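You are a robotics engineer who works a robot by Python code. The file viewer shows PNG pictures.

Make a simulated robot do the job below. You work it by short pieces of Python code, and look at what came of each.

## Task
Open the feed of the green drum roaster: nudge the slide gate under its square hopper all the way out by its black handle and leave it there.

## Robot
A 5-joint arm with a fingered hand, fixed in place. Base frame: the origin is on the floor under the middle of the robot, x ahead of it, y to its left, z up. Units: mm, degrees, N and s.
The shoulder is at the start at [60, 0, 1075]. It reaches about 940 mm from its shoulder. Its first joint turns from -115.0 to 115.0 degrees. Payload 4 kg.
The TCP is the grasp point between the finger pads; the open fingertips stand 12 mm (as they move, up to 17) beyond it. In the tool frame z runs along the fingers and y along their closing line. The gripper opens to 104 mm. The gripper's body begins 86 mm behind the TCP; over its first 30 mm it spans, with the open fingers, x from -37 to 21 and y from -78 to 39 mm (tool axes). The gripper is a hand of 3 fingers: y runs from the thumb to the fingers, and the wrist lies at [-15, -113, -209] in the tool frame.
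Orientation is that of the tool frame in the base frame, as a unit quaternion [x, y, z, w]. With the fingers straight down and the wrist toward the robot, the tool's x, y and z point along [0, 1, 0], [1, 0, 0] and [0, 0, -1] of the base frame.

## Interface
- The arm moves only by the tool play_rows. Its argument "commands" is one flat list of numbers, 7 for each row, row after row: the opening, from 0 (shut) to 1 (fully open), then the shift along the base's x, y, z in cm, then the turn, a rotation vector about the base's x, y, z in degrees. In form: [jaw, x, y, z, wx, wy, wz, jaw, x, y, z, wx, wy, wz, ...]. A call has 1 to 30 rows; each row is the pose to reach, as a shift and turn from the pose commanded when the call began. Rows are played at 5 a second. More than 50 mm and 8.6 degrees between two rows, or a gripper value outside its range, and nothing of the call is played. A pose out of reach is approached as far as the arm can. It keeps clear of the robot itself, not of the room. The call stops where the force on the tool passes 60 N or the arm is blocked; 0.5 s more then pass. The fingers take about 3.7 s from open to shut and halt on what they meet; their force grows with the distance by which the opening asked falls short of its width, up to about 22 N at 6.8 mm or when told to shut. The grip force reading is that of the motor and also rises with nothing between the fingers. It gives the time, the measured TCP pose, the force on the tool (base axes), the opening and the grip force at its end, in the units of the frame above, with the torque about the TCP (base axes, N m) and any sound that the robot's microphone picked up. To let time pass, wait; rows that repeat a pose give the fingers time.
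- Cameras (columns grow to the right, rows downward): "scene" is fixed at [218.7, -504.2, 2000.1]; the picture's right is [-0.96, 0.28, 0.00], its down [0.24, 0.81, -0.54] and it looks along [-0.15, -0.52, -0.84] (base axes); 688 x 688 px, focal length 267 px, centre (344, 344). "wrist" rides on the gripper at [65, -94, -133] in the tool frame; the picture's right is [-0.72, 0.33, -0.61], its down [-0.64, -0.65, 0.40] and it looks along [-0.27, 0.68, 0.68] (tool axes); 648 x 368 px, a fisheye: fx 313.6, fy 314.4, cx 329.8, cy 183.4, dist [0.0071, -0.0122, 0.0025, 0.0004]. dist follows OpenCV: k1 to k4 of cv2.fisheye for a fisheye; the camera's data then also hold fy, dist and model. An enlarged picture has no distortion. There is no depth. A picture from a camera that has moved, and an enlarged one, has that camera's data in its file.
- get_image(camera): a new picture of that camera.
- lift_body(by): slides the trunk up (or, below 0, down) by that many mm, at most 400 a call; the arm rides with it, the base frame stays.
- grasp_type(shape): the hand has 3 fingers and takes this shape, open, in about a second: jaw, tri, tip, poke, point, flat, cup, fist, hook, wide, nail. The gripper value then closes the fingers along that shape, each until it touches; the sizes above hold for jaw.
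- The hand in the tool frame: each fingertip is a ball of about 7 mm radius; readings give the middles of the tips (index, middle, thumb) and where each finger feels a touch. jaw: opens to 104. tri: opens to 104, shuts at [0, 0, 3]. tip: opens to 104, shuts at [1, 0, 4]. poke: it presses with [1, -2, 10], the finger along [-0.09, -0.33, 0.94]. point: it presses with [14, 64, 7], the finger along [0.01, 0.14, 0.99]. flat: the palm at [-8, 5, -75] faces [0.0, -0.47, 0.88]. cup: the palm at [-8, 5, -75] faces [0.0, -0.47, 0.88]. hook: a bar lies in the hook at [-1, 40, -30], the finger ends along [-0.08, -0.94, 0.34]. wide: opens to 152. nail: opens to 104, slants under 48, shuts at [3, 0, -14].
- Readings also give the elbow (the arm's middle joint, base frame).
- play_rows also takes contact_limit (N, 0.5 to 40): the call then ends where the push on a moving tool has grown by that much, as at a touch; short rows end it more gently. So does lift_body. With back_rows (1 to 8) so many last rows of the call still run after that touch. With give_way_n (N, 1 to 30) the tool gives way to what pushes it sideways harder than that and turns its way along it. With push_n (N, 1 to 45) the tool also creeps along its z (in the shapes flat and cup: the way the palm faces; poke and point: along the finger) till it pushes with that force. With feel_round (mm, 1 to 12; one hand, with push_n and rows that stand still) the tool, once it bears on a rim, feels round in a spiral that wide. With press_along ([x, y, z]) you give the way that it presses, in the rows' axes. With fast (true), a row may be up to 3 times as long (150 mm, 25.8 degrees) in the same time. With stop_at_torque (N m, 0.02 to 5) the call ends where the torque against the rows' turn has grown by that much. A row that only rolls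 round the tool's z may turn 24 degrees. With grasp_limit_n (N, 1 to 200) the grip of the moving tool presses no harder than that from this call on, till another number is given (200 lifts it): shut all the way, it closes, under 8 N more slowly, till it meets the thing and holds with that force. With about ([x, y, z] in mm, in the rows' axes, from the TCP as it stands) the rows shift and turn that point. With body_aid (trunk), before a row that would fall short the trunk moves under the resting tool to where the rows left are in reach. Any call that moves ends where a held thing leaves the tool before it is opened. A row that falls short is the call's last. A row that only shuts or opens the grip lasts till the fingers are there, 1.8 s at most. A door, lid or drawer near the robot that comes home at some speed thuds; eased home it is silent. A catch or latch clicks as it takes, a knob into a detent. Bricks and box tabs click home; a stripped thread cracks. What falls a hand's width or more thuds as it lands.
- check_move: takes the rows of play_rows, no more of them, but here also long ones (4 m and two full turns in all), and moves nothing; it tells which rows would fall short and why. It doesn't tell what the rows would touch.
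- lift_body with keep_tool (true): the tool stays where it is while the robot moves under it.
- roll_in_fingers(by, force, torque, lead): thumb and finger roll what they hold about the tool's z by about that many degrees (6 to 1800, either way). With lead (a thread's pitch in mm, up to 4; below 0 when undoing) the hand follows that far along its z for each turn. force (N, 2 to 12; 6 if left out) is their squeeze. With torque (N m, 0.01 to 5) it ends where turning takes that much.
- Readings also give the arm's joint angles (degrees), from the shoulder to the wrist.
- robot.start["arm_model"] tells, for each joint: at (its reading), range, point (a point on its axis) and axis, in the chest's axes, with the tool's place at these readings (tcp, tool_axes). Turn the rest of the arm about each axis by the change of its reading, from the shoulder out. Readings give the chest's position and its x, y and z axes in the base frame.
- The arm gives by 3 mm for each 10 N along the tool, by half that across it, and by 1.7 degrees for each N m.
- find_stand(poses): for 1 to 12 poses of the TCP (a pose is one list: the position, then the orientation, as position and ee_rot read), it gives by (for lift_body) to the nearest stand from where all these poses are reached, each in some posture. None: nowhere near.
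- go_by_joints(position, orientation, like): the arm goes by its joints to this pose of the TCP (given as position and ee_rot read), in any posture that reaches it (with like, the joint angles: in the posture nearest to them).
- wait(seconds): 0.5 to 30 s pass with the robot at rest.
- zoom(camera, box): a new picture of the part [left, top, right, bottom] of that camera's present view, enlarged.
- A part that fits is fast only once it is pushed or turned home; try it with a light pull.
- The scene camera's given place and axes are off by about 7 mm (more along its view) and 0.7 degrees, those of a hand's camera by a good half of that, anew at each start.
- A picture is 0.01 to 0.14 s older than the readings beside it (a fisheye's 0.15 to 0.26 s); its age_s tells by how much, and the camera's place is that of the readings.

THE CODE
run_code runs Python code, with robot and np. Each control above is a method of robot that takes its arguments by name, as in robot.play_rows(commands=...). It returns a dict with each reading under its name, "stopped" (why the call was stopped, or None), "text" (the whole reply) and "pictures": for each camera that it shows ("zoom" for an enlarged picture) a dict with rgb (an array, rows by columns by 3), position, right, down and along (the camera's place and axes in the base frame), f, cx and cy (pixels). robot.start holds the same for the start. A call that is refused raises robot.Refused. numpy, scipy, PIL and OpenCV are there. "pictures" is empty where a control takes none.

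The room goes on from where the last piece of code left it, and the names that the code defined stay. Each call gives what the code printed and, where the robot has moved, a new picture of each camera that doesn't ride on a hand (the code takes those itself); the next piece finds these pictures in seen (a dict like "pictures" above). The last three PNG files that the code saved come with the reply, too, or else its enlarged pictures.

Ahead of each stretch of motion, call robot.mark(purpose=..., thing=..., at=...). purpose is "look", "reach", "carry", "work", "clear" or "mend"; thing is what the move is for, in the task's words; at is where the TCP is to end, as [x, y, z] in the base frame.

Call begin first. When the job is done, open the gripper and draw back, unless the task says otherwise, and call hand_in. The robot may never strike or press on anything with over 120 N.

Request:
begin()

```text
The code runs in /workdir/runs/start0.
clock: 0.0
position: [-67.1, -610.3, 1341.3]
ee_rot: [0.993, -0.115, -0.001, 0.0]
force: [-0.6, -0.1, -0.6]
moment: [0.01, -0.02, 0.02]
finger_gap: 103.5
finger_force: 0.1
shape: jaw
fingertips: [[6.0, 57.4, 3.0], [-10.2, 58.9, 4.4], [-0.5, -59.4, 1.7]]
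joint angles: [103.2, 36.3, 0.0, 21.0, 0.0, 85.7, -0.1]
elbow: [10.1, -225.4, 1328.8]
trunk travel left (down, up): [-588.0, 402.0]
chest position: [0.6, -0.6, 1075.1]
chest axes: [[1.0, 0.0, 0.0], [0.0, 1.0, 0.0001], [0.0, -0.0001, 1.0]]
at 0 s; pictures: scene
```

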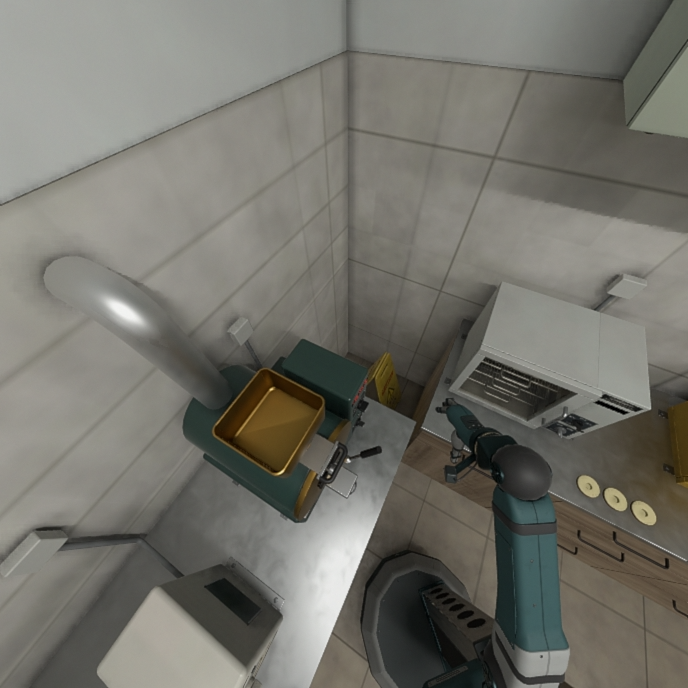

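```python
from PIL import Image
print(robot.start.keys())
print(robot.start['arm_model'])
z=robot.zoom(camera='scene',box=[270,390,400,520])
print(z['text'])
p=z['pictures']['zoom']; print({k:v for k,v in p.items() if k!='rgb'}, p['rgb'].shape)
Image.fromarray(p['rgb']).save('z1.png')
w=robot.get_image(camera='wrist')
pw=w['pictures']['wrist']; print({k:v for k,v in pw.items() if k!='rgb'})
Image.fromarray(pw['rgb']).save('w0.png')
z2=robot.zoom(camera='scene',box=[170,310,430,570])
Image.fromarray(z2['pictures']['zoom']['rgb']).save('z2.png')
```

```text
dict_keys(['stopped', 'text', 'clock', 'position', 'ee_rot', 'force', 'moment', 'finger_gap', 'finger_force', 'shape', 'fingertips', 'joint angles', 'elbow', 'trunk travel left (down, up)', 'chest position', 'chest axes', 'pictures', 'arm_model'])
{'at': [103.21, 36.33, 0.0, 21.0, 0.0, 85.66, -0.06], 'range': [[-112.0, 112.0], [-18.0, 155.0], [0.0, 0.0], [2.0, 147.0], [0.0, 0.0], [-115.0, 115.0], [-172.0, 172.0]], 'point': [[60.0, 0.1, -99.9], [60.0, 0.1, 0.1], [46.3, -58.6, 82.1], [7.2, -224.9, 251.4], [-10.0, -298.3, 344.1], [-56.4, -495.9, 474.2], [-66.0, -536.9, 418.3]], 'axis': [[0.0, -0.0001, -1.0], [0.9735, -0.2285, 0.0], [0.0, 0.0, 0.0], [0.9735, -0.2285, 0.0], [0.0, 0.0, 0.0], [0.9735, -0.2285, 0.0], [-0.1376, -0.586, -0.7986]], 'slides': [False, False, False, False, False, False, False], 'tcp': [-67.7, -609.8, 265.0], 'tool_axes': [[0.9737, -0.2277, -0.0007], [-0.2277, -0.9737, 0.0001], [-0.0007, 0.0, -1.0]]}
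5.29 times; it has an f, cx and cy of its own
{'position': array([ 218.7, -504.2, 2000.1]), 'right': array([-0.9594,  0.282 ,  0.    ]), 'down': array([ 0.2369,  0.8061, -0.5423]), 'along': array([-0.1529, -0.5203, -0.8402]), 'f': 1412.1, 'cx': 391.6, 'cy': -243.4, 'age_s': 0.076} (688, 688, 3)
{'position': array([  15.4, -531.9, 1472.5]), 'right': array([-0.7736, -0.1535,  0.6147]), 'down': array([-0.4758,  0.7814, -0.4037]), 'along': array([-0.4184, -0.6047, -0.6776]), 'f': 313.6, 'cx': 329.8, 'cy': 183.4, 'fy': 314.4, 'dist': array([ 0.0071, -0.0122,  0.0025,  0.0004]), 'model': 'fisheye', 'age_s': 0.228}
at 0 s; pictures: z1.png, w0.png, z2.png
```

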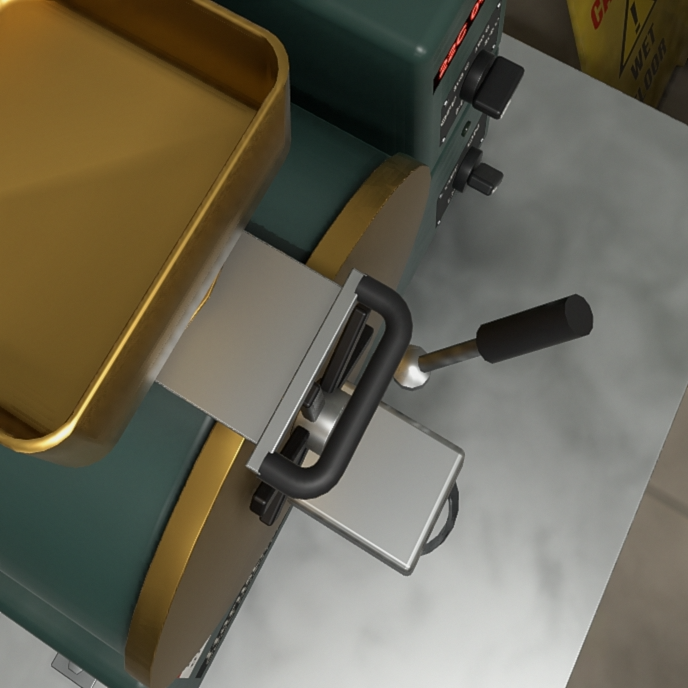

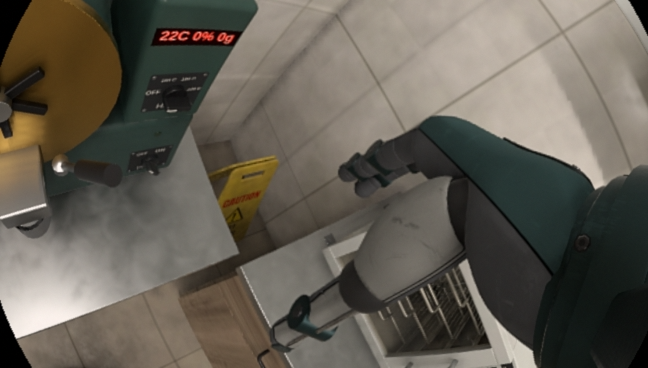

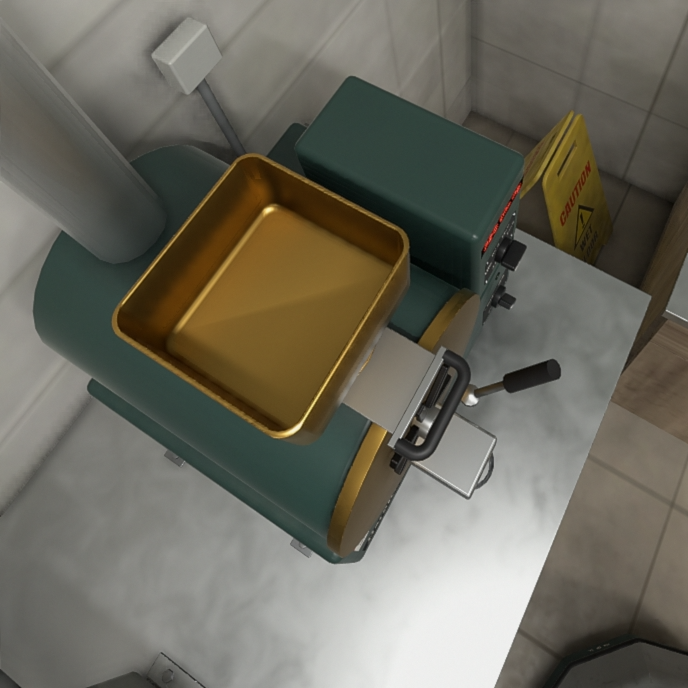

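```python
import cv2
from scipy.spatial.transform import Rotation as R
def ray(p,u,v):
    if p.get('model')=='fisheye':
        K=np.array([[p['f'],0,p['cx']],[0,p['fy'],p['cy']],[0,0,1.]])
        x,y=cv2.fisheye.undistortPoints(np.array([[[u,v]]],float),K,np.array(p['dist'],float))[0,0]
    else:
        x=(u-p['cx'])/p['f']; y=(v-p['cy'])/p.get('fy',p['f'])
    d=x*np.array(p['right'])+y*np.array(p['down'])+np.array(p['along'])
    return np.array(p['position'],float), d/np.linalg.norm(d)
def tri(*rs):
    A=np.zeros((3,3));b=np.zeros(3)
    for o,d in rs:
        M=np.eye(3)-np.outer(d,d);A+=M;b+=M@o
    X=np.linalg.solve(A,b)
    return X,[round(float(np.linalg.norm(np.cross(X-o,d))),1) for o,d in rs]
def atz(r,z):
    o,d=r; return o+d*(z-o[2])/d[2]
def proj(p,X):
    d=np.array(X,float)-p['position']; c=np.array([d@p['right'],d@p['down'],d@p['along']])
    if p.get('model')=='fisheye':
        K=np.array([[p['f'],0,p['cx']],[0,p['fy'],p['cy']],[0,0,1.]])
        return cv2.fisheye.distortPoints(np.array([[c[:2]/c[2]]]),K,np.array(p['dist'],float))[0,0]
    return np.array([p['cx']+p['f']*c[0]/c[2],p['cy']+p.get('fy',p['f'])*c[1]/c[2]])
np.set_printoptions(precision=3,suppress=True)
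Z1=p; Z2=z2['pictures']['zoom']; W0=pw
wz=robot.zoom(camera='wrist',box=[0,0,260,260]); WZ=wz['pictures']['zoom']; print({k:v for k,v in WZ.items() if k!='rgb'},WZ['rgb'].shape)
Image.fromarray(WZ['rgb']).save('wz.png')
print('ball',tri(ray(Z1,411,368),ray(W0,61,165)))
print('lever end',tri(ray(Z1,579,315),ray(W0,116,176)))
print('table corner',tri(ray(Z2,651,297),ray(W0,239,252)))
z3=robot.zoom(camera='scene',box=[290,415,375,500]); Z3=z3['pictures']['zoom']
Image.fromarray(Z3['rgb']).save('z3.png')
z4=robot.zoom(camera='scene',box=[400,370,560,530]); Z4=z4['pictures']['zoom']
Image.fromarray(Z4['rgb']).save('z4.png')
```

```text
{'position': array([  15.4, -531.9, 1472.5]), 'right': array([-0.774, -0.153,  0.615]), 'down': array([-0.476,  0.781, -0.404]), 'along': array([-0.418, -0.605, -0.678]), 'f': 252.1, 'cx': 540.5, 'cy': 540.5, 'age_s': 0.228} (648, 648, 3)
ball (array([ 160.614, -654.939, 1100.315]), [11.5, 11.5])
lever end (array([  71.765, -636.37 , 1207.963]), [10.9, 10.9])
table corner (array([-116.857, -706.712, 1030.358]), [3.1, 3.1])
at 0 s; pictures: wz.png, z3.png, z4.png
```

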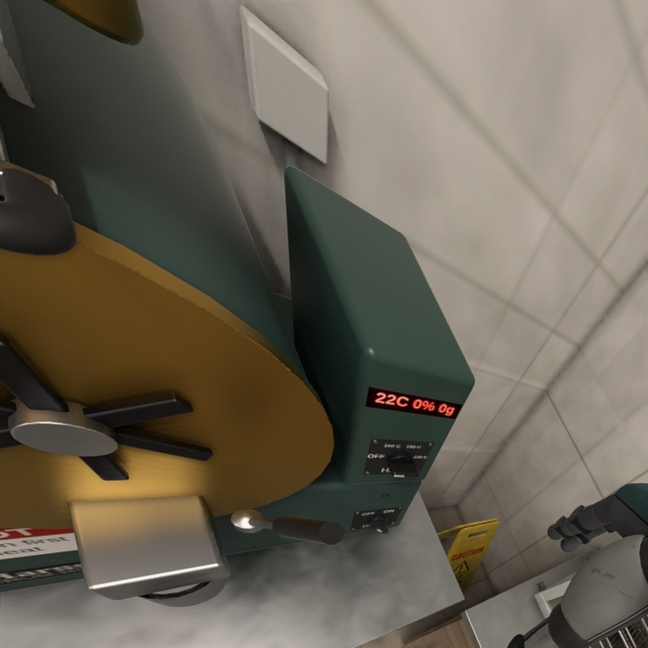

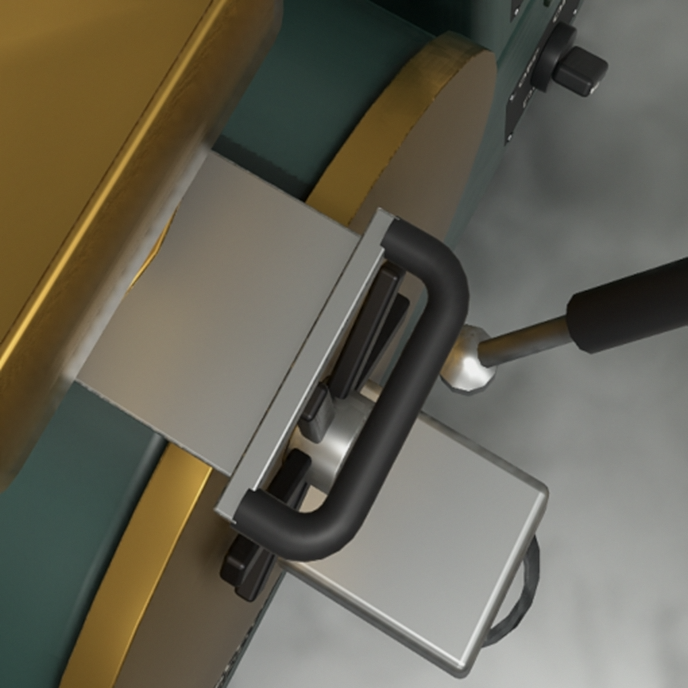

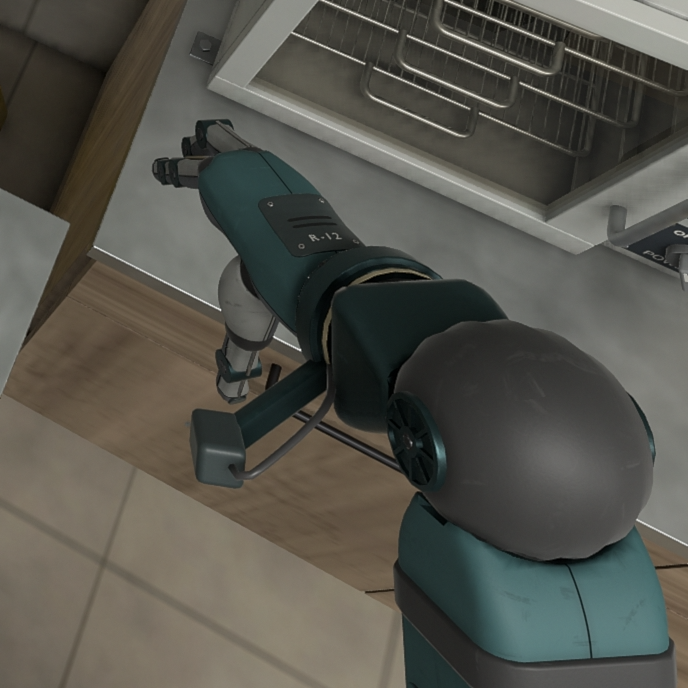

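```python
s=robot.start
R0=R.from_quat(s['ee_rot']); P0=np.array(s['position'])
for t in s['fingertips']:
    X=P0+R0.apply(t); print(X,proj(Z4,X),proj(W0,X),proj(WZ,X))
pairs={'ball':((Z1,411,368),(WZ,246,520)),'lever end':((Z1,579,315),(WZ,338,533)),'table corner':((Z2,651,297),(WZ,463,600)),
'box top near corner':((Z1,420,52),(WZ,371,353)),'box top far':((Z2,524,155),(WZ,474,380)),'box back near':((Z2,297,147),(WZ,288,168)),'box back far':((Z2,353,77),(WZ,404,235)),
'chute c1':((Z3,547,490),(WZ,228,569)),'chute c2':((Z3,464,675),(WZ,98,595))}
for k,(a,b) in pairs.items(): print(k,tri(ray(*a),ray(*b)))
for box in ([0,0,100,100],[0,0,60,60]):
    q=robot.zoom(camera='wrist',box=box)['pictures']['zoom']; print({k:v for k,v in q.items() if k!='rgb'})
    Image.fromarray(q['rgb']).save(f'wz{box[2]}.png')
    globals()[f'WZ{box[2]}']=q
```

```text
[ -74.384 -667.551 1338.301] [152.513 152.145] [341.388 169.82 ] [549.825 529.6  ]
[ -90.501 -665.309 1336.934] [177.943 149.092] [357.311 184.658] [562.671 541.512]
[ -54.014 -552.358 1339.587] [216.966 358.346] [275.842 337.225] [492.827 676.062]
ball (array([ 161.135, -653.916, 1103.321]), [10.9, 10.9])
lever end (array([  71.291, -636.795, 1208.285]), [11.6, 11.6])
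table corner (array([-123.51 , -711.098, 1008.535]), [2.3, 2.3])
box top near corner (array([ 121.592, -764.696, 1296.814]), [8.1, 8.1])
box top far (array([  44.53 , -834.912, 1304.14 ]), [4.2, 4.2])
box back near (array([ 283.121, -923.809, 1298.019]), [8.0, 8.0])
box back far (array([ 203.35 , -992.253, 1305.782]), [7.0, 7.0])
chute c1 (array([ 145.089, -605.231, 1085.763]), [11.9, 11.9])
chute c2 (array([ 195.372, -555.959, 1077.795]), [11.6, 11.6])
{'position': array([  15.4, -531.9, 1472.5]), 'right': array([-0.774, -0.153,  0.615]), 'down': array([-0.476,  0.781, -0.404]), 'along': array([-0.418, -0.605, -0.678]), 'f': 358.3, 'cx': 768.2, 'cy': 768.2, 'age_s': 0.228}
{'position': array([  15.4, -531.9, 1472.5]), 'right': array([-0.774, -0.153,  0.615]), 'down': array([-0.476,  0.781, -0.404]), 'along': array([-0.418, -0.605, -0.678]), 'f': 413.4, 'cx': 886.2, 'cy': 886.2, 'age_s': 0.228}
at 0 s; pictures: wz100.png, wz60.png
```

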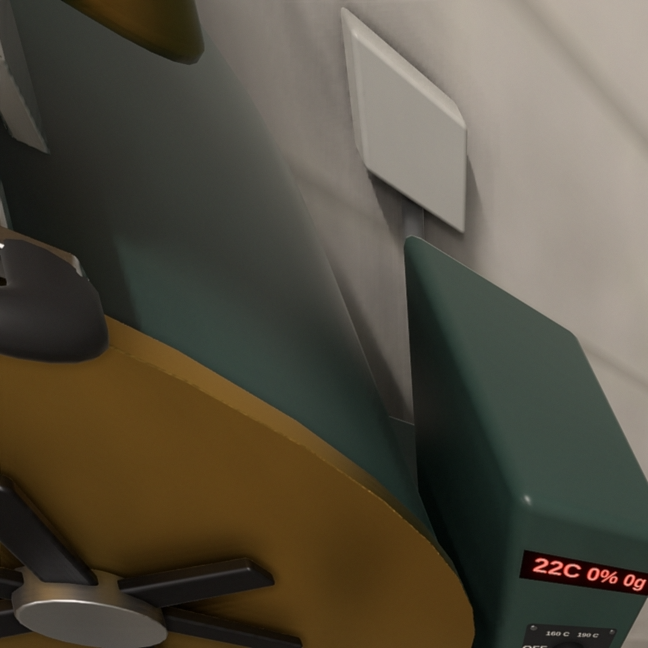

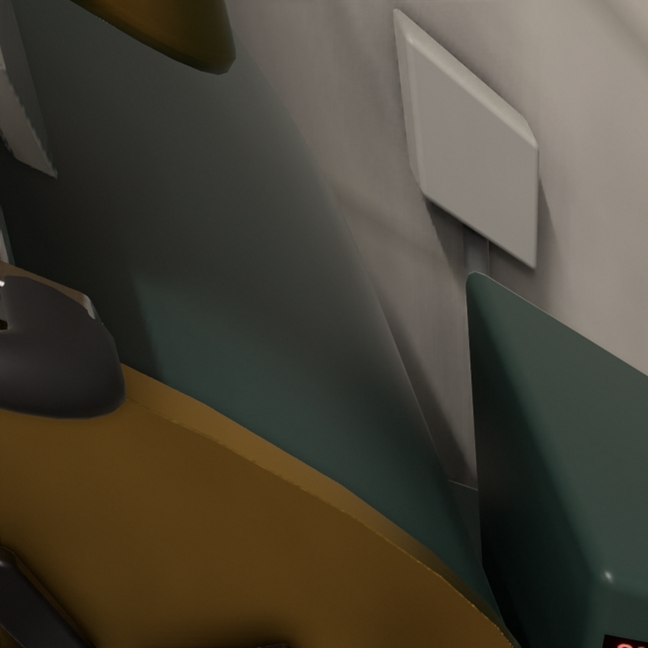

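```python
from PIL import ImageDraw
print('handle corner',tri(ray(Z3,445,285),ray(WZ60,70,360)))
print('plate corner',tri(ray(Z3,396,217),ray(WZ60,88,297)))
def show(p,pts,name,scale=1):
    im=Image.fromarray(p['rgb']); 
    if scale!=1: im=im.resize((int(im.width*scale),int(im.height*scale)),Image.LANCZOS)
    d=ImageDraw.Draw(im)
    for X in pts:
        u,v=proj(p,X)*scale; d.ellipse([u-3,v-3,u+3,v+3],outline=(255,0,0))
    im.save(name)
tips=[P0+R0.apply(t) for t in s['fingertips']]
Z5=robot.zoom(camera='scene',box=[425,390,505,470])['pictures']['zoom']
show(Z5,tips,'z5.png')
WT=robot.zoom(camera='wrist',box=[230,140,430,368])['pictures']['zoom']
show(WT,tips,'wt.png')
for X in tips: print(proj(Z5,X),proj(WT,X))
```

```text
handle corner (array([ 174.302, -637.421, 1347.313]), [12.0, 12.0])
plate corner (array([ 183.754, -656.487, 1350.395]), [9.6, 9.6])
[ 90.06  132.313] [351.86   77.799]
[140.923 126.207] [391.341 114.409]
[218.971 544.733] [176.682 527.935]
at 0 s; pictures: z5.png, wt.png
```

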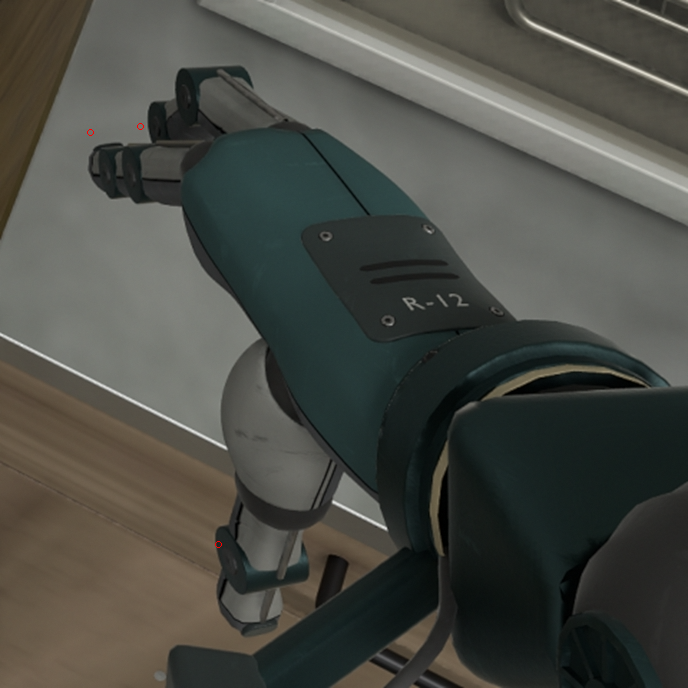

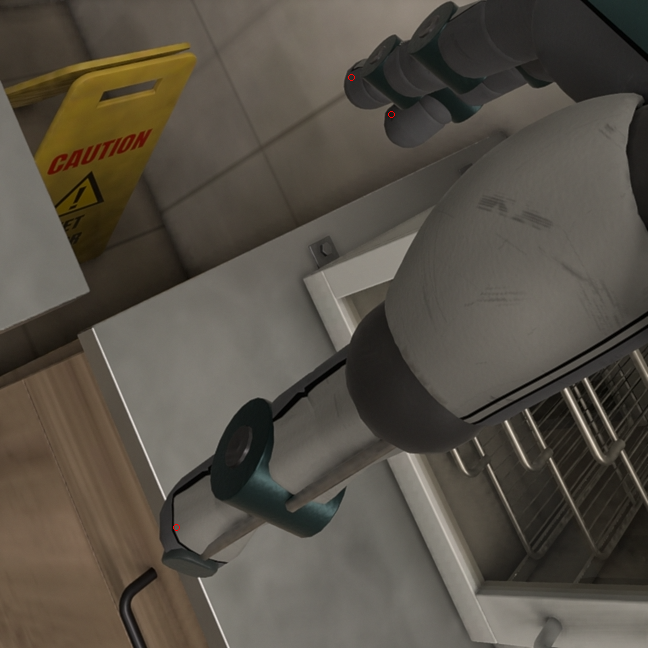

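```python
from scipy.optimize import least_squares
def corr(p,c):
    # c: 3 shift + 3 rot (deg) in the camera's own axes
    A=np.stack([p['right'],p['down'],p['along']],1).astype(float)
    q=dict(p); q['position']=np.array(p['position'],float)+A@c[:3]
    B=A@R.from_rotvec(np.radians(c[3:])).as_matrix()
    q['right'],q['down'],q['along']=B.T
    return q
pairs['plate corner']=((Z3,396,217),(WZ60,88,297))
names=list(pairs)
known=[(0,Z5,108,172,tips[0],8),(0,Z5,245,597,tips[2],12),(1,WT,364,89,tips[0],4),(1,WT,406,127,tips[1],4),(1,WT,197,540,tips[2],8)]
X0=np.array([tri(ray(*a),ray(*b))[0] for a,b in pairs.values()])
def res(x):
    cs=[x[:6],x[6:12]]; X=x[12:].reshape(-1,3); r=[]
    r+=list(cs[0]/np.array([5,5,8,.5,.5,.5]))+list(cs[1]/np.array([3,3,4,.3,.3,.3]))
    for i,p_,u,v,T,sg in known: r+=list((proj(corr(p_,cs[i]),T)-[u,v])/sg)
    for Xi,n in zip(X,names):
        for i,(p_,u,v) in enumerate(pairs[n]): r+=list((proj(corr(p_,cs[i]),Xi)-[u,v])/(4 if i==0 else 2.5))
    zs=[X[names.index(n)][2] for n in names if n.startswith('box')]
    r+=list((np.array(zs)-np.mean(zs))/2)
    return np.array(r)
sol=least_squares(res,np.r_[np.zeros(12),X0.ravel()],loss='soft_l1')
cS,cW=sol.x[:6],sol.x[6:12]; print(cS,cW,sol.cost)
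for n,X in zip(names,sol.x[12:].reshape(-1,3)): print(n,X)
print('handle corner',tri(ray(corr(Z3,cS),445,285),ray(corr(WZ60,cW),70,360)))
Zc=corr(Z3,cS)
for zz in (1340,1350,1360):
    pts={n:atz(ray(Zc,*uv),zz) for n,uv in dict(barA=(441,315),barB=(350,505),legA=(392,236),legB=(245,509),faceA=(396,217),faceB=(233,521),backA=(380,208),backB=(215,512),plA0=(212,151),plA1=(360,236),plB0=(76,380),plB1=(230,476),barL=(375,400),barR=(414,420)).items()}
    print(zz,pts)
```

```text
[ 1.064 -2.127 11.708  0.827 -0.095  0.191] [-3.346 -3.05  -2.899 -0.028 -0.117 -0.239] 8.715141019803733
ball [ 161.925 -662.551 1106.017]
lever end [  72.657 -648.485 1199.455]
table corner [-157.105 -753.804  900.904]
box top near corner [ 123.638 -774.352 1297.396]
box top far [  46.956 -850.099 1298.604]
box back near [ 285.688 -931.362 1298.69 ]
box back far [  210.213 -1010.167  1299.674]
chute c1 [ 145.177 -613.349 1092.485]
chute c2 [ 192.764 -564.289 1093.117]
plate corner [ 184.613 -663.698 1352.682]
handle corner (array([ 175.302, -644.498, 1349.6  ]), [2.7, 2.7])
1340 {'barA': array([ 179.475, -636.542, 1340.   ]), 'barB': array([ 217.064, -596.887, 1340.   ]), 'legA': array([ 186.946, -661.284, 1340.   ]), 'legB': array([ 244.675, -604.05 , 1340.   ]), 'faceA': array([ 184.378, -666.071, 1340.   ]), 'faceB': array([ 248.486, -602.126, 1340.   ]), 'backA': array([ 188.162, -669.841, 1340.   ]), 'backB': array([ 252.66 , -605.652, 1340.   ]), 'plA0': array([ 231.466, -699.743, 1340.   ]), 'plA1': array([ 195.841, -663.924, 1340.   ]), 'plB0': array([ 282.378, -649.165, 1340.   ]), 'plB1': array([ 246.69 , -613.133, 1340.   ]), 'barL': array([ 203.465, -620.365, 1340.   ]), 'barR': array([ 194.47 , -612.353, 1340.   ])}
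1350 {'barA': array([ 180.026, -634.625, 1350.   ]), 'barB': array([ 217.038, -595.58 , 1350.   ]), 'legA': array([ 187.382, -658.988, 1350.   ]), 'legB': array([ 244.225, -602.633, 1350.   ]), 'faceA': array([ 184.854, -663.702, 1350.   ]), 'faceB': array([ 247.977, -600.738, 1350.   ]), 'backA': array([ 188.58 , -667.414, 1350.   ]), 'backB': array([ 252.088, -604.21 , 1350.   ]), 'plA0': array([ 231.219, -696.856, 1350.   ]), 'plA1': array([ 196.141, -661.587, 1350.   ]), 'plB0': array([ 281.35 , -647.055, 1350.   ]), 'plB1': array([ 246.209, -611.576, 1350.   ]), 'barL': array([ 203.648, -618.697, 1350.   ]), 'barR': array([ 194.791, -610.808, 1350.   ])}
1360 {'barA': array([ 180.577, -632.709, 1360.   ]), 'barB': array([ 217.012, -594.272, 1360.   ]), 'legA': array([ 187.819, -656.692, 1360.   ]), 'legB': array([ 243.776, -601.215, 1360.   ]), 'faceA': array([ 185.33 , -661.332, 1360.   ]), 'faceB': array([ 247.469, -599.35 , 1360.   ]), 'backA': array([ 188.998, -664.986, 1360.   ]), 'backB': array([ 251.516, -602.768, 1360.   ]), 'plA0': array([ 230.972, -693.97 , 1360.   ]), 'plA1': array([ 196.441, -659.251, 1360.   ]), 'plB0': array([ 280.321, -644.945, 1360.   ]), 'plB1': array([ 245.728, -610.019, 1360.   ]), 'barL': array([ 203.831, -617.029, 1360.   ]), 'barR': array([ 195.112, -609.263, 1360.   ])}
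at 0 s; pictures: none, as the robot has not moved
```

```python
am=s['arm_model']
def fk(q,chest=np.array(s['chest position'])):
    Rm=np.eye(3); t=np.zeros(3)
    for i in range(7):
        ax=np.array(am['axis'][i])
        if np.linalg.norm(ax)<.5: continue
        Ri=R.from_rotvec(ax/np.linalg.norm(ax)*np.radians(q[i]-am['at'][i])).as_matrix(); pt=np.array(am['point'][i])
        t=t+Rm@(pt-Ri@pt); Rm=Rm@Ri
    return chest+Rm@np.array(am['tcp'])+t, R.from_matrix(Rm@np.array(am['tool_axes']).T)
print(fk(s['joint angles'])[0],fk(s['joint angles'])[1].as_quat())
OUT=np.array([np.cos(np.radians(134.8)),np.sin(np.radians(134.8)),0]); BAR=np.array([OUT[1],-OUT[0],0])
H=np.array([199,-615,1347.])
def loc(X): d=np.array(X)-H; return np.array([d@OUT,d@BAR,X[2]])
Z2c=corr(Z2,cS)
for zz in (1420,1450,1480):
    print(zz,[loc(atz(ray(Z2c,*uv),zz)) for uv in [(412,233),(290,442),(110,323),(248,150)]])
print('hopper bottom corner',tri(ray(corr(Z1,cS),288,150),ray(corr(WZ60,cW),215,55)), loc(tri(ray(corr(Z1,cS),288,150),ray(corr(WZ60,cW),215,55))[0]))
TIP=np.array([14,63,0.]); FD=np.array([.01,.14,.99])
def ik(tip,lean,roll,chest,q0=None,TIPv=None):
    TIPv=TIP if TIPv is None else TIPv
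    q0=np.array(s['joint angles'] if q0 is None else q0)
    def mk(x): return [x[0],x[1],0,x[2],0,(36.33+21+85.66)+lean-x[1]-x[2],roll]
    def f(x):
        P,Rr=fk(mk(x),chest); return P+Rr.apply(TIPv)-tip
    so=least_squares(f,q0[[0,1,3]],bounds=([-112,-18,2],[112,155,147]))
    q=mk(so.x); return np.array(q),fk(q,chest),np.linalg.norm(so.fun)
G=H-OUT*15.2
for lift in (0,80,100,120,150):
  ch=np.array(s['chest position'])+[0,0,lift]
  for tip in (G+[0,0,45],G+[0,0,-6],G+OUT*80+[0,0,-6],G+OUT*80+[0,0,70]):
    q,(P,Rr),e=ik(tip,10,0,ch); print(lift,q.round(1),P.round(0),Rr.apply(FD),round(e,1))
```

```text
[ -66.951 -610.131 1340.341] [ 0.993 -0.114 -0.001 -0.   ]
1420 [array([ -88.405,  -99.521, 1420.   ]), array([ -83.59 ,   82.007, 1420.   ]), array([-260.983,   81.392, 1420.   ]), array([-262.635,  -96.619, 1420.   ])]
1450 [array([ -80.522,  -89.864, 1450.   ]), array([ -75.96 ,   82.134, 1450.   ]), array([-244.039,   81.55 , 1450.   ]), array([-245.604,  -87.114, 1450.   ])]
1480 [array([ -72.639,  -80.208, 1480.   ]), array([ -68.329,   82.26 , 1480.   ]), array([-227.095,   81.709, 1480.   ]), array([-228.574,  -77.61 , 1480.   ])]
hopper bottom corner (array([ 201.37 , -718.294, 1386.377]), [4.5, 4.5]) [ -74.965  -71.103 1386.377]
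0 [ 79.3  36.1   0.   12.3   0.  104.6   0. ] [ 176. -534. 1365.] [ 0.003  0.035 -0.999] 51.0
0 [ 79.2  38.9   0.   12.3   0.  101.9   0. ] [ 182. -558. 1342.] [ 0.003  0.035 -0.999] 14.2
0 [83.6 17.1  0.  46.9  0.  89.   0. ] [ 133. -509. 1352.] [ 0.006  0.035 -0.999] 0.0
0 [ 83.7  30.8   0.   12.3   0.  109.9   0. ] [ 130. -492. 1406.] [ 0.006  0.035 -0.999] 27.5
80 [79.2 32.9  0.  27.3  0.  92.8  0. ] [ 184. -567. 1403.] [ 0.003  0.035 -0.999] 0.0
80 [79.2 23.9  0.  51.2  0.  77.9  0. ] [ 184. -567. 1352.] [ 0.003  0.035 -0.999] 0.0
80 [83.6  9.7  0.  71.   0.  72.3  0. ] [ 133. -509. 1352.] [ 0.006  0.035 -0.999] 0.0
80 [83.6 16.5  0.  48.5  0.  88.   0. ] [ 133. -509. 1428.] [ 0.006  0.035 -0.999] 0.0
100 [79.2 27.9  0.  39.4  0.  85.7  0. ] [ 184. -567. 1403.] [ 0.003  0.035 -0.999] 0.0
100 [79.2 22.3  0.  57.   0.  73.7  0. ] [ 184. -567. 1352.] [ 0.003  0.035 -0.999] 0.0
100 [83.6  8.8  0.  75.4  0.  68.8  0. ] [ 133. -509. 1352.] [ 0.006  0.035 -0.999] 0.0
100 [83.6 14.   0.  55.7  0.  83.3  0. ] [ 133. -509. 1428.] [ 0.006  0.035 -0.999] 0.0
120 [79.2 25.1  0.  47.5  0.  80.4  0. ] [ 184. -567. 1403.] [ 0.003  0.035 -0.999] 0.0
120 [79.2 21.1  0.  62.   0.  69.8  0. ] [ 184. -567. 1352.] [ 0.003  0.035 -0.999] 0.0
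120 [83.6  8.2  0.  79.5  0.  65.3  0. ] [ 133. -509. 1352.] [ 0.006  0.035 -0.999] 0.0
120 [83.6 12.1  0.  61.8  0.  79.1  0. ] [ 133. -509. 1428.] [ 0.006  0.035 -0.999] 0.0
150 [79.2 22.4  0.  56.7  0.  73.9  0. ] [ 184. -567. 1403.] [ 0.003  0.035 -0.999] 0.0
150 [79.2 20.   0.  68.5  0.  64.5  0. ] [ 184. -567. 1352.] [ 0.003  0.035 -0.999] 0.0
150 [83.6  7.6  0.  85.   0.  60.4  0. ] [ 133. -509. 1352.] [ 0.006  0.035 -0.999] 0.0
150 [83.6 10.   0.  69.6  0.  73.4  0. ] [ 133. -509. 1428.] [ 0.006  0.035 -0.999] 0.0
at 0 s; pictures: none, as the robot has not moved
```

```python
robot.mark(purpose='reach',thing='black handle of the slide gate',at=[184,-567,1352])
r=robot.grasp_type(shape='point'); print(r['text'])
r=robot.lift_body(by=90); print(r['text'])
W1=robot.get_image(camera='wrist')['pictures']['wrist']
def tipsof(r): 
    Rr=R.from_quat(r['ee_rot']); return [np.array(r['position'])+Rr.apply(t) for t in r['fingertips']]
show(corr(W1,cW),tipsof(r),'w1.png',1.5)
W1z=robot.zoom(camera='wrist',box=[0,0,200,200])['pictures']['zoom']
show(corr(W1z,cW),[H,H-BAR*28,H+BAR*28],'w1z.png')
print(tipsof(r))
```

```text
clock: 1.6
position: [-67.2, -610.2, 1341.3]
ee_rot: [0.993, -0.115, -0.001, 0.0]
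force: [0.0, 0.0, -1.0]
moment: [0.01, 0.0, -0.03]
finger_gap: 0.0
finger_force: 0.1
shape: point
fingertips: [[13.6, 67.3, -2.6], [-10.8, -8.4, -51.6], [17.7, 33.8, -27.0]]
joint angles: [103.2, 36.3, 0.0, 21.0, 0.0, 85.7, -0.1]
elbow: [10.1, -225.4, 1328.8]
trunk travel left (down, up): [-588.0, 402.0]
chest position: [0.6, -0.6, 1075.1]
chest axes: [[1.0, 0.0, 0.0], [0.0, 1.0, 0.0001], [0.0, -0.0001, 1.0]]
clock: 3.2
position: [-68.2, -611.0, 1429.1]
ee_rot: [0.993, -0.115, -0.001, -0.001]
force: [1.2, 0.7, -0.4]
moment: [0.02, -0.03, 0.02]
finger_gap: 96.0
finger_force: 0.1
shape: point
fingertips: [[12.4, 62.3, 0.3], [-10.2, -7.2, -57.3], [18.2, 31.4, -28.2]]
joint angles: [103.2, 36.3, 0.0, 21.1, 0.0, 85.6, -0.1]
elbow: [8.0, -224.8, 1416.3]
trunk travel left (down, up): [-678.0, 312.0]
chest position: [-0.4, -0.7, 1166.3]
chest axes: [[1.0, 0.0, 0.0001], [0.0, 1.0, 0.0006], [-0.0001, -0.0006, 1.0]]
[array([ -70.368, -674.484, 1428.663]), array([ -76.384, -601.786, 1486.435]), array([ -57.609, -645.791, 1457.204])]
at 3 s; pictures: scene, w1.png, w1z.png
```

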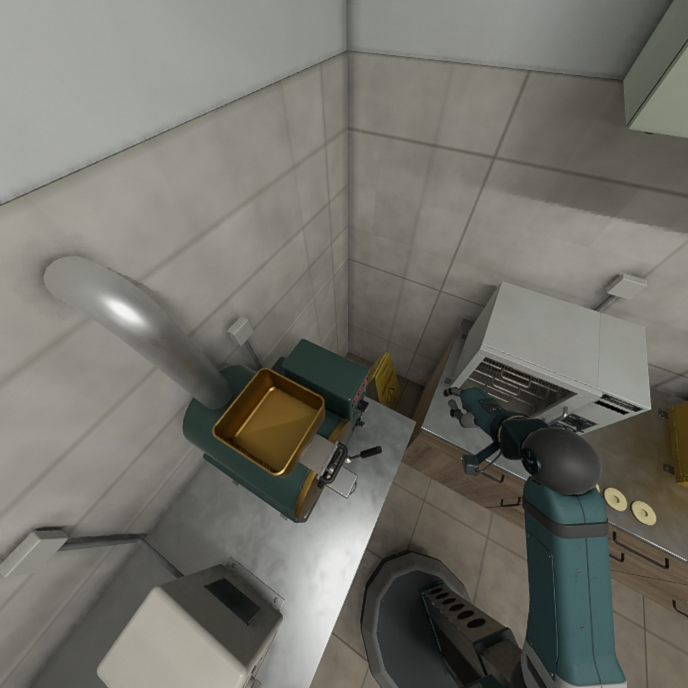

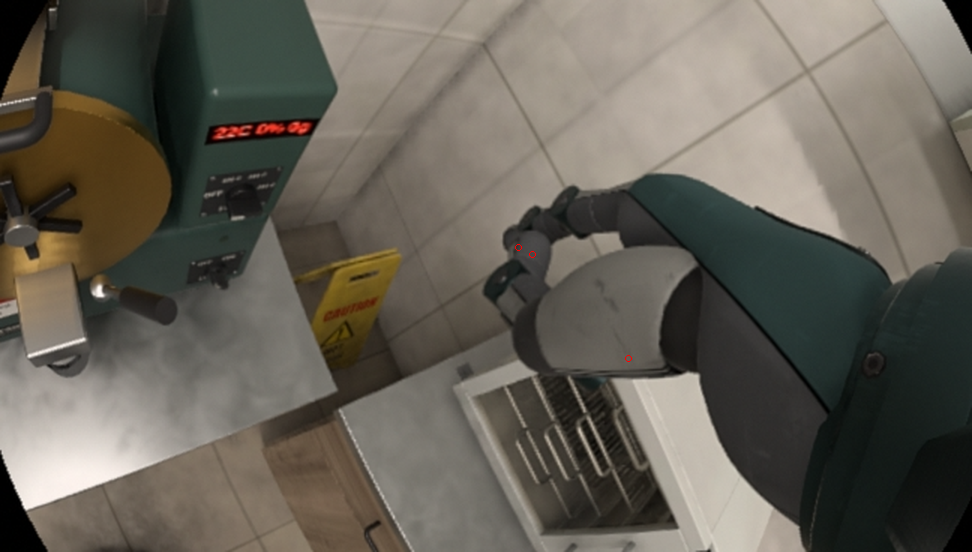

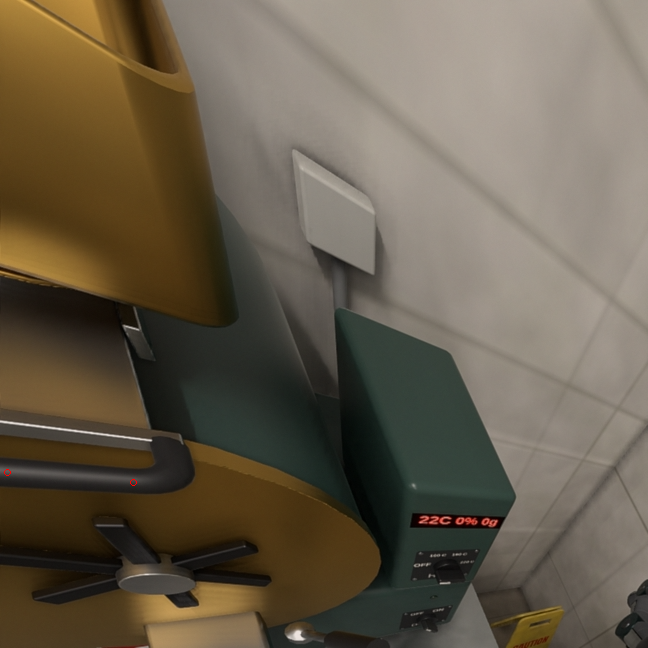

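```python
TIP=np.array(r['fingertips'][0])
def rows_for(r,tipsl,leans,jaw=1.0,roll=0):
    ch=np.array(r['chest position']); q=np.array(r['joint angles'])
    Pc=np.array(r['position']); Rc=R.from_quat(r['ee_rot']); out=[]
    for t,l in zip(tipsl,leans):
        q,(P,Rr),e=ik(t,l,roll,ch,q); assert e<.5,e
        out.append([jaw,*((P-Pc)/10),*np.degrees((Rr*Rc.inv()).as_rotvec())])
    return np.array(out)
t0=tipsof(r)[0]; t1=G+[0,0,33]
n=13; u=np.arange(1,n+1)/n; sm=u*u*(3-2*u)
c1=np.array([G[0]-15,G[1]+5,1425.])
path=[(1-a)**2*t0+2*a*(1-a)*c1+a*a*t1 for a in sm]
rows=rows_for(r,path,10*sm); print(rows.round(1)); print(np.linalg.norm(np.diff(np.vstack([np.zeros(7),rows])[:,1:4],axis=0),axis=1))
print(robot.check_move(commands=rows.ravel().tolist())['text'])
```

```text
[[ 1.   0.8  0.2 -0.   0.  -0.1  0.7]
 [ 1.   3.   0.7 -0.   0.5 -0.2  2.6]
 [ 1.   6.1  1.3 -0.   1.2 -0.3  5.4]
 [ 1.   9.7  2.1 -0.1  2.1 -0.5  8.8]
 [ 1.  13.4  2.8 -0.3  3.2 -0.5 12.3]
 [ 1.  16.8  3.4 -0.7  4.3 -0.5 15.7]
 [ 1.  19.7  3.9 -1.1  5.5 -0.5 18.6]
 [ 1.  22.   4.2 -1.6  6.6 -0.4 20.9]
 [ 1.  23.6  4.3 -2.2  7.7 -0.4 22.5]
 [ 1.  24.6  4.4 -2.8  8.6 -0.3 23.5]
 [ 1.  25.1  4.4 -3.3  9.3 -0.3 23.9]
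 [ 1.  25.3  4.3 -3.7  9.8 -0.3 24.1]
 [ 1.  25.4  4.3 -3.8 10.  -0.3 24.2]]
[0.829 2.233 3.193 3.688 3.761 3.491 2.984 2.353 1.71  1.151 0.728 0.419
 0.144]
every row is in reach
fingertips at the last pose, as now bent (base frame): [[211.0, -624.0, 1382.0], [177.0, -572.0, 1449.0], [211.0, -598.0, 1414.0]]
at 3 s; pictures: scene
```

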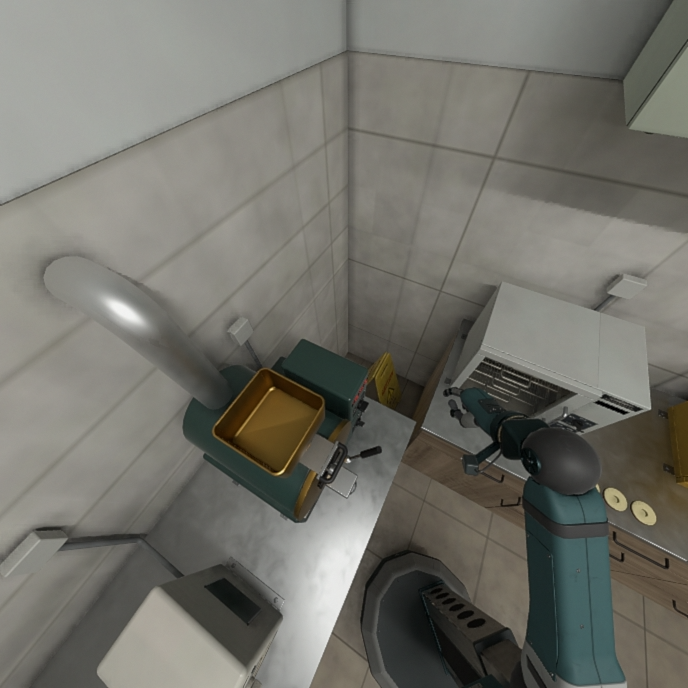

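```python
r=robot.play_rows(commands=rows.ravel().tolist()); print(r['text'])
print(tipsof(r), loc(tipsof(r)[0]))
W2=robot.get_image(camera='wrist')['pictures']['wrist']
show(corr(W2,cW),tipsof(r)+[H,H-BAR*28,H+BAR*28],'w2.png',1.5)
W2z=robot.zoom(camera='wrist',box=[200,100,400,300])['pictures']['zoom']
show(corr(W2z,cW),tipsof(r)+[H,H-BAR*28,H+BAR*28],'w2z.png')
Z6=robot.zoom(camera='scene',box=[290,415,375,500])['pictures']['zoom']
show(corr(Z6,cS),tipsof(r)+[H,H-BAR*28,H+BAR*28],'z6.png')
```

```text
clock: 6.1
position: [186.3, -566.9, 1391.1]
ee_rot: [0.992, 0.093, -0.006, -0.086]
force: [0.7, -0.1, -0.8]
moment: [0.0, 0.0, 0.01]
finger_gap: 96.0
finger_force: 0.0
shape: point
fingertips: [[12.4, 62.3, 0.3], [-10.2, -7.2, -57.3], [18.2, 31.4, -28.2]]
joint angles: [78.9, 27.8, 0.0, 39.7, 0.0, 85.4, 0.3]
elbow: [95.3, -187.0, 1445.6]
joints allow a turn about the tool's z of: [0.0, 0.0]
trunk travel left (down, up): [-678.0, 312.0]
chest position: [-0.2, -0.5, 1166.3]
chest axes: [[1.0, 0.0, -0.0001], [0.0, 1.0, 0.0005], [0.0001, -0.0005, 1.0]]
[array([ 209.905, -624.85 , 1380.157]), array([ 176.555, -571.535, 1448.743]), array([ 210.731, -598.696, 1413.564])] [ -14.673    0.798 1380.157]
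at 6 s; pictures: scene, w2.png, w2z.png, z6.png
```

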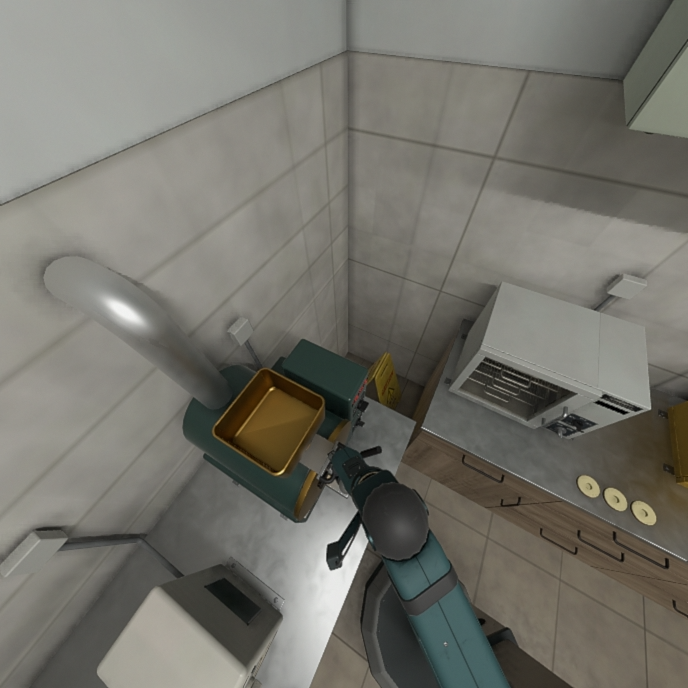

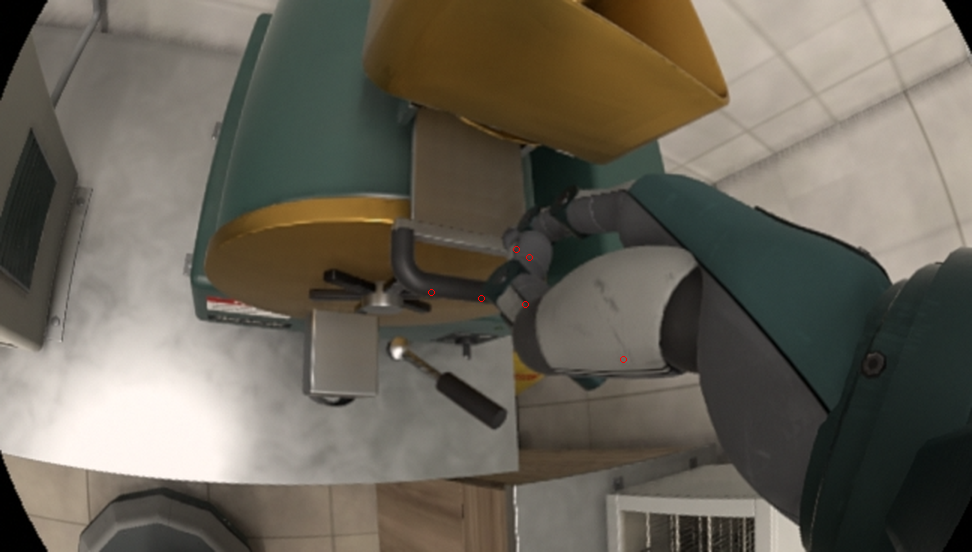

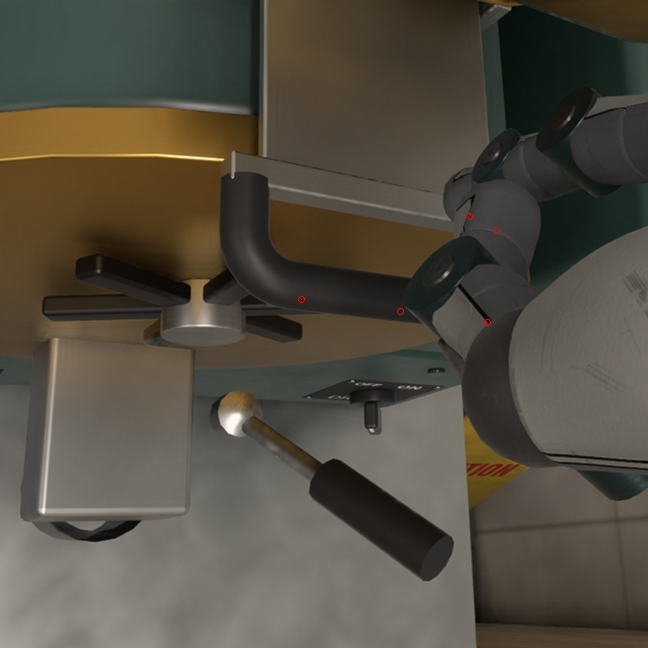

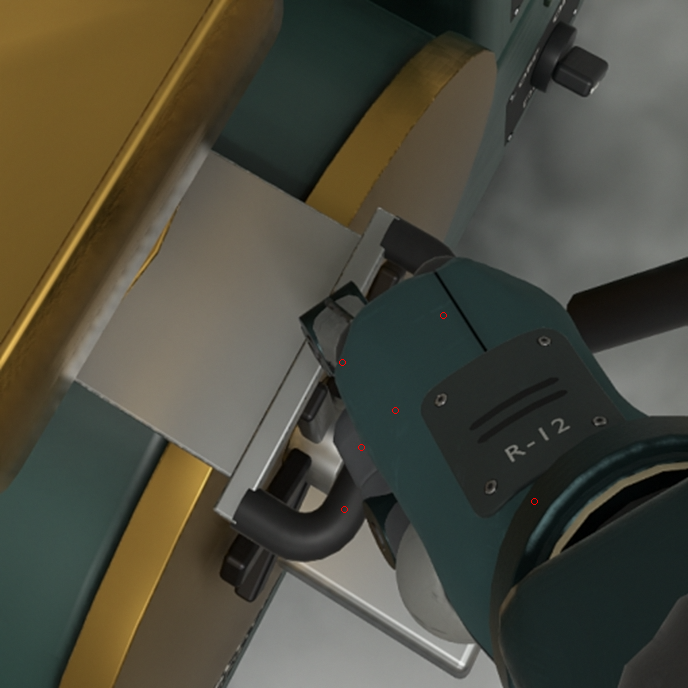

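```python
W2y=robot.zoom(camera='wrist',box=[250,115,360,225])['pictures']['zoom']
show(corr(W2y,cW),[],'w2y.png',1.5)
Image.fromarray(W1z['rgb'][380:520,80:220]).resize((840,840),Image.BICUBIC).save('w1c.png')
Image.fromarray(Z3['rgb'][450:590,190:330]).resize((840,840),Image.BICUBIC).save('z3c.png')
print(loc(W2y['position']),loc(W1z['position']))
```

```text
[  65.322  117.294 1540.4  ] [ 186.493  -72.988 1561.4  ]
at 6 s; pictures: w2y.png, w1c.png, z3c.png
```

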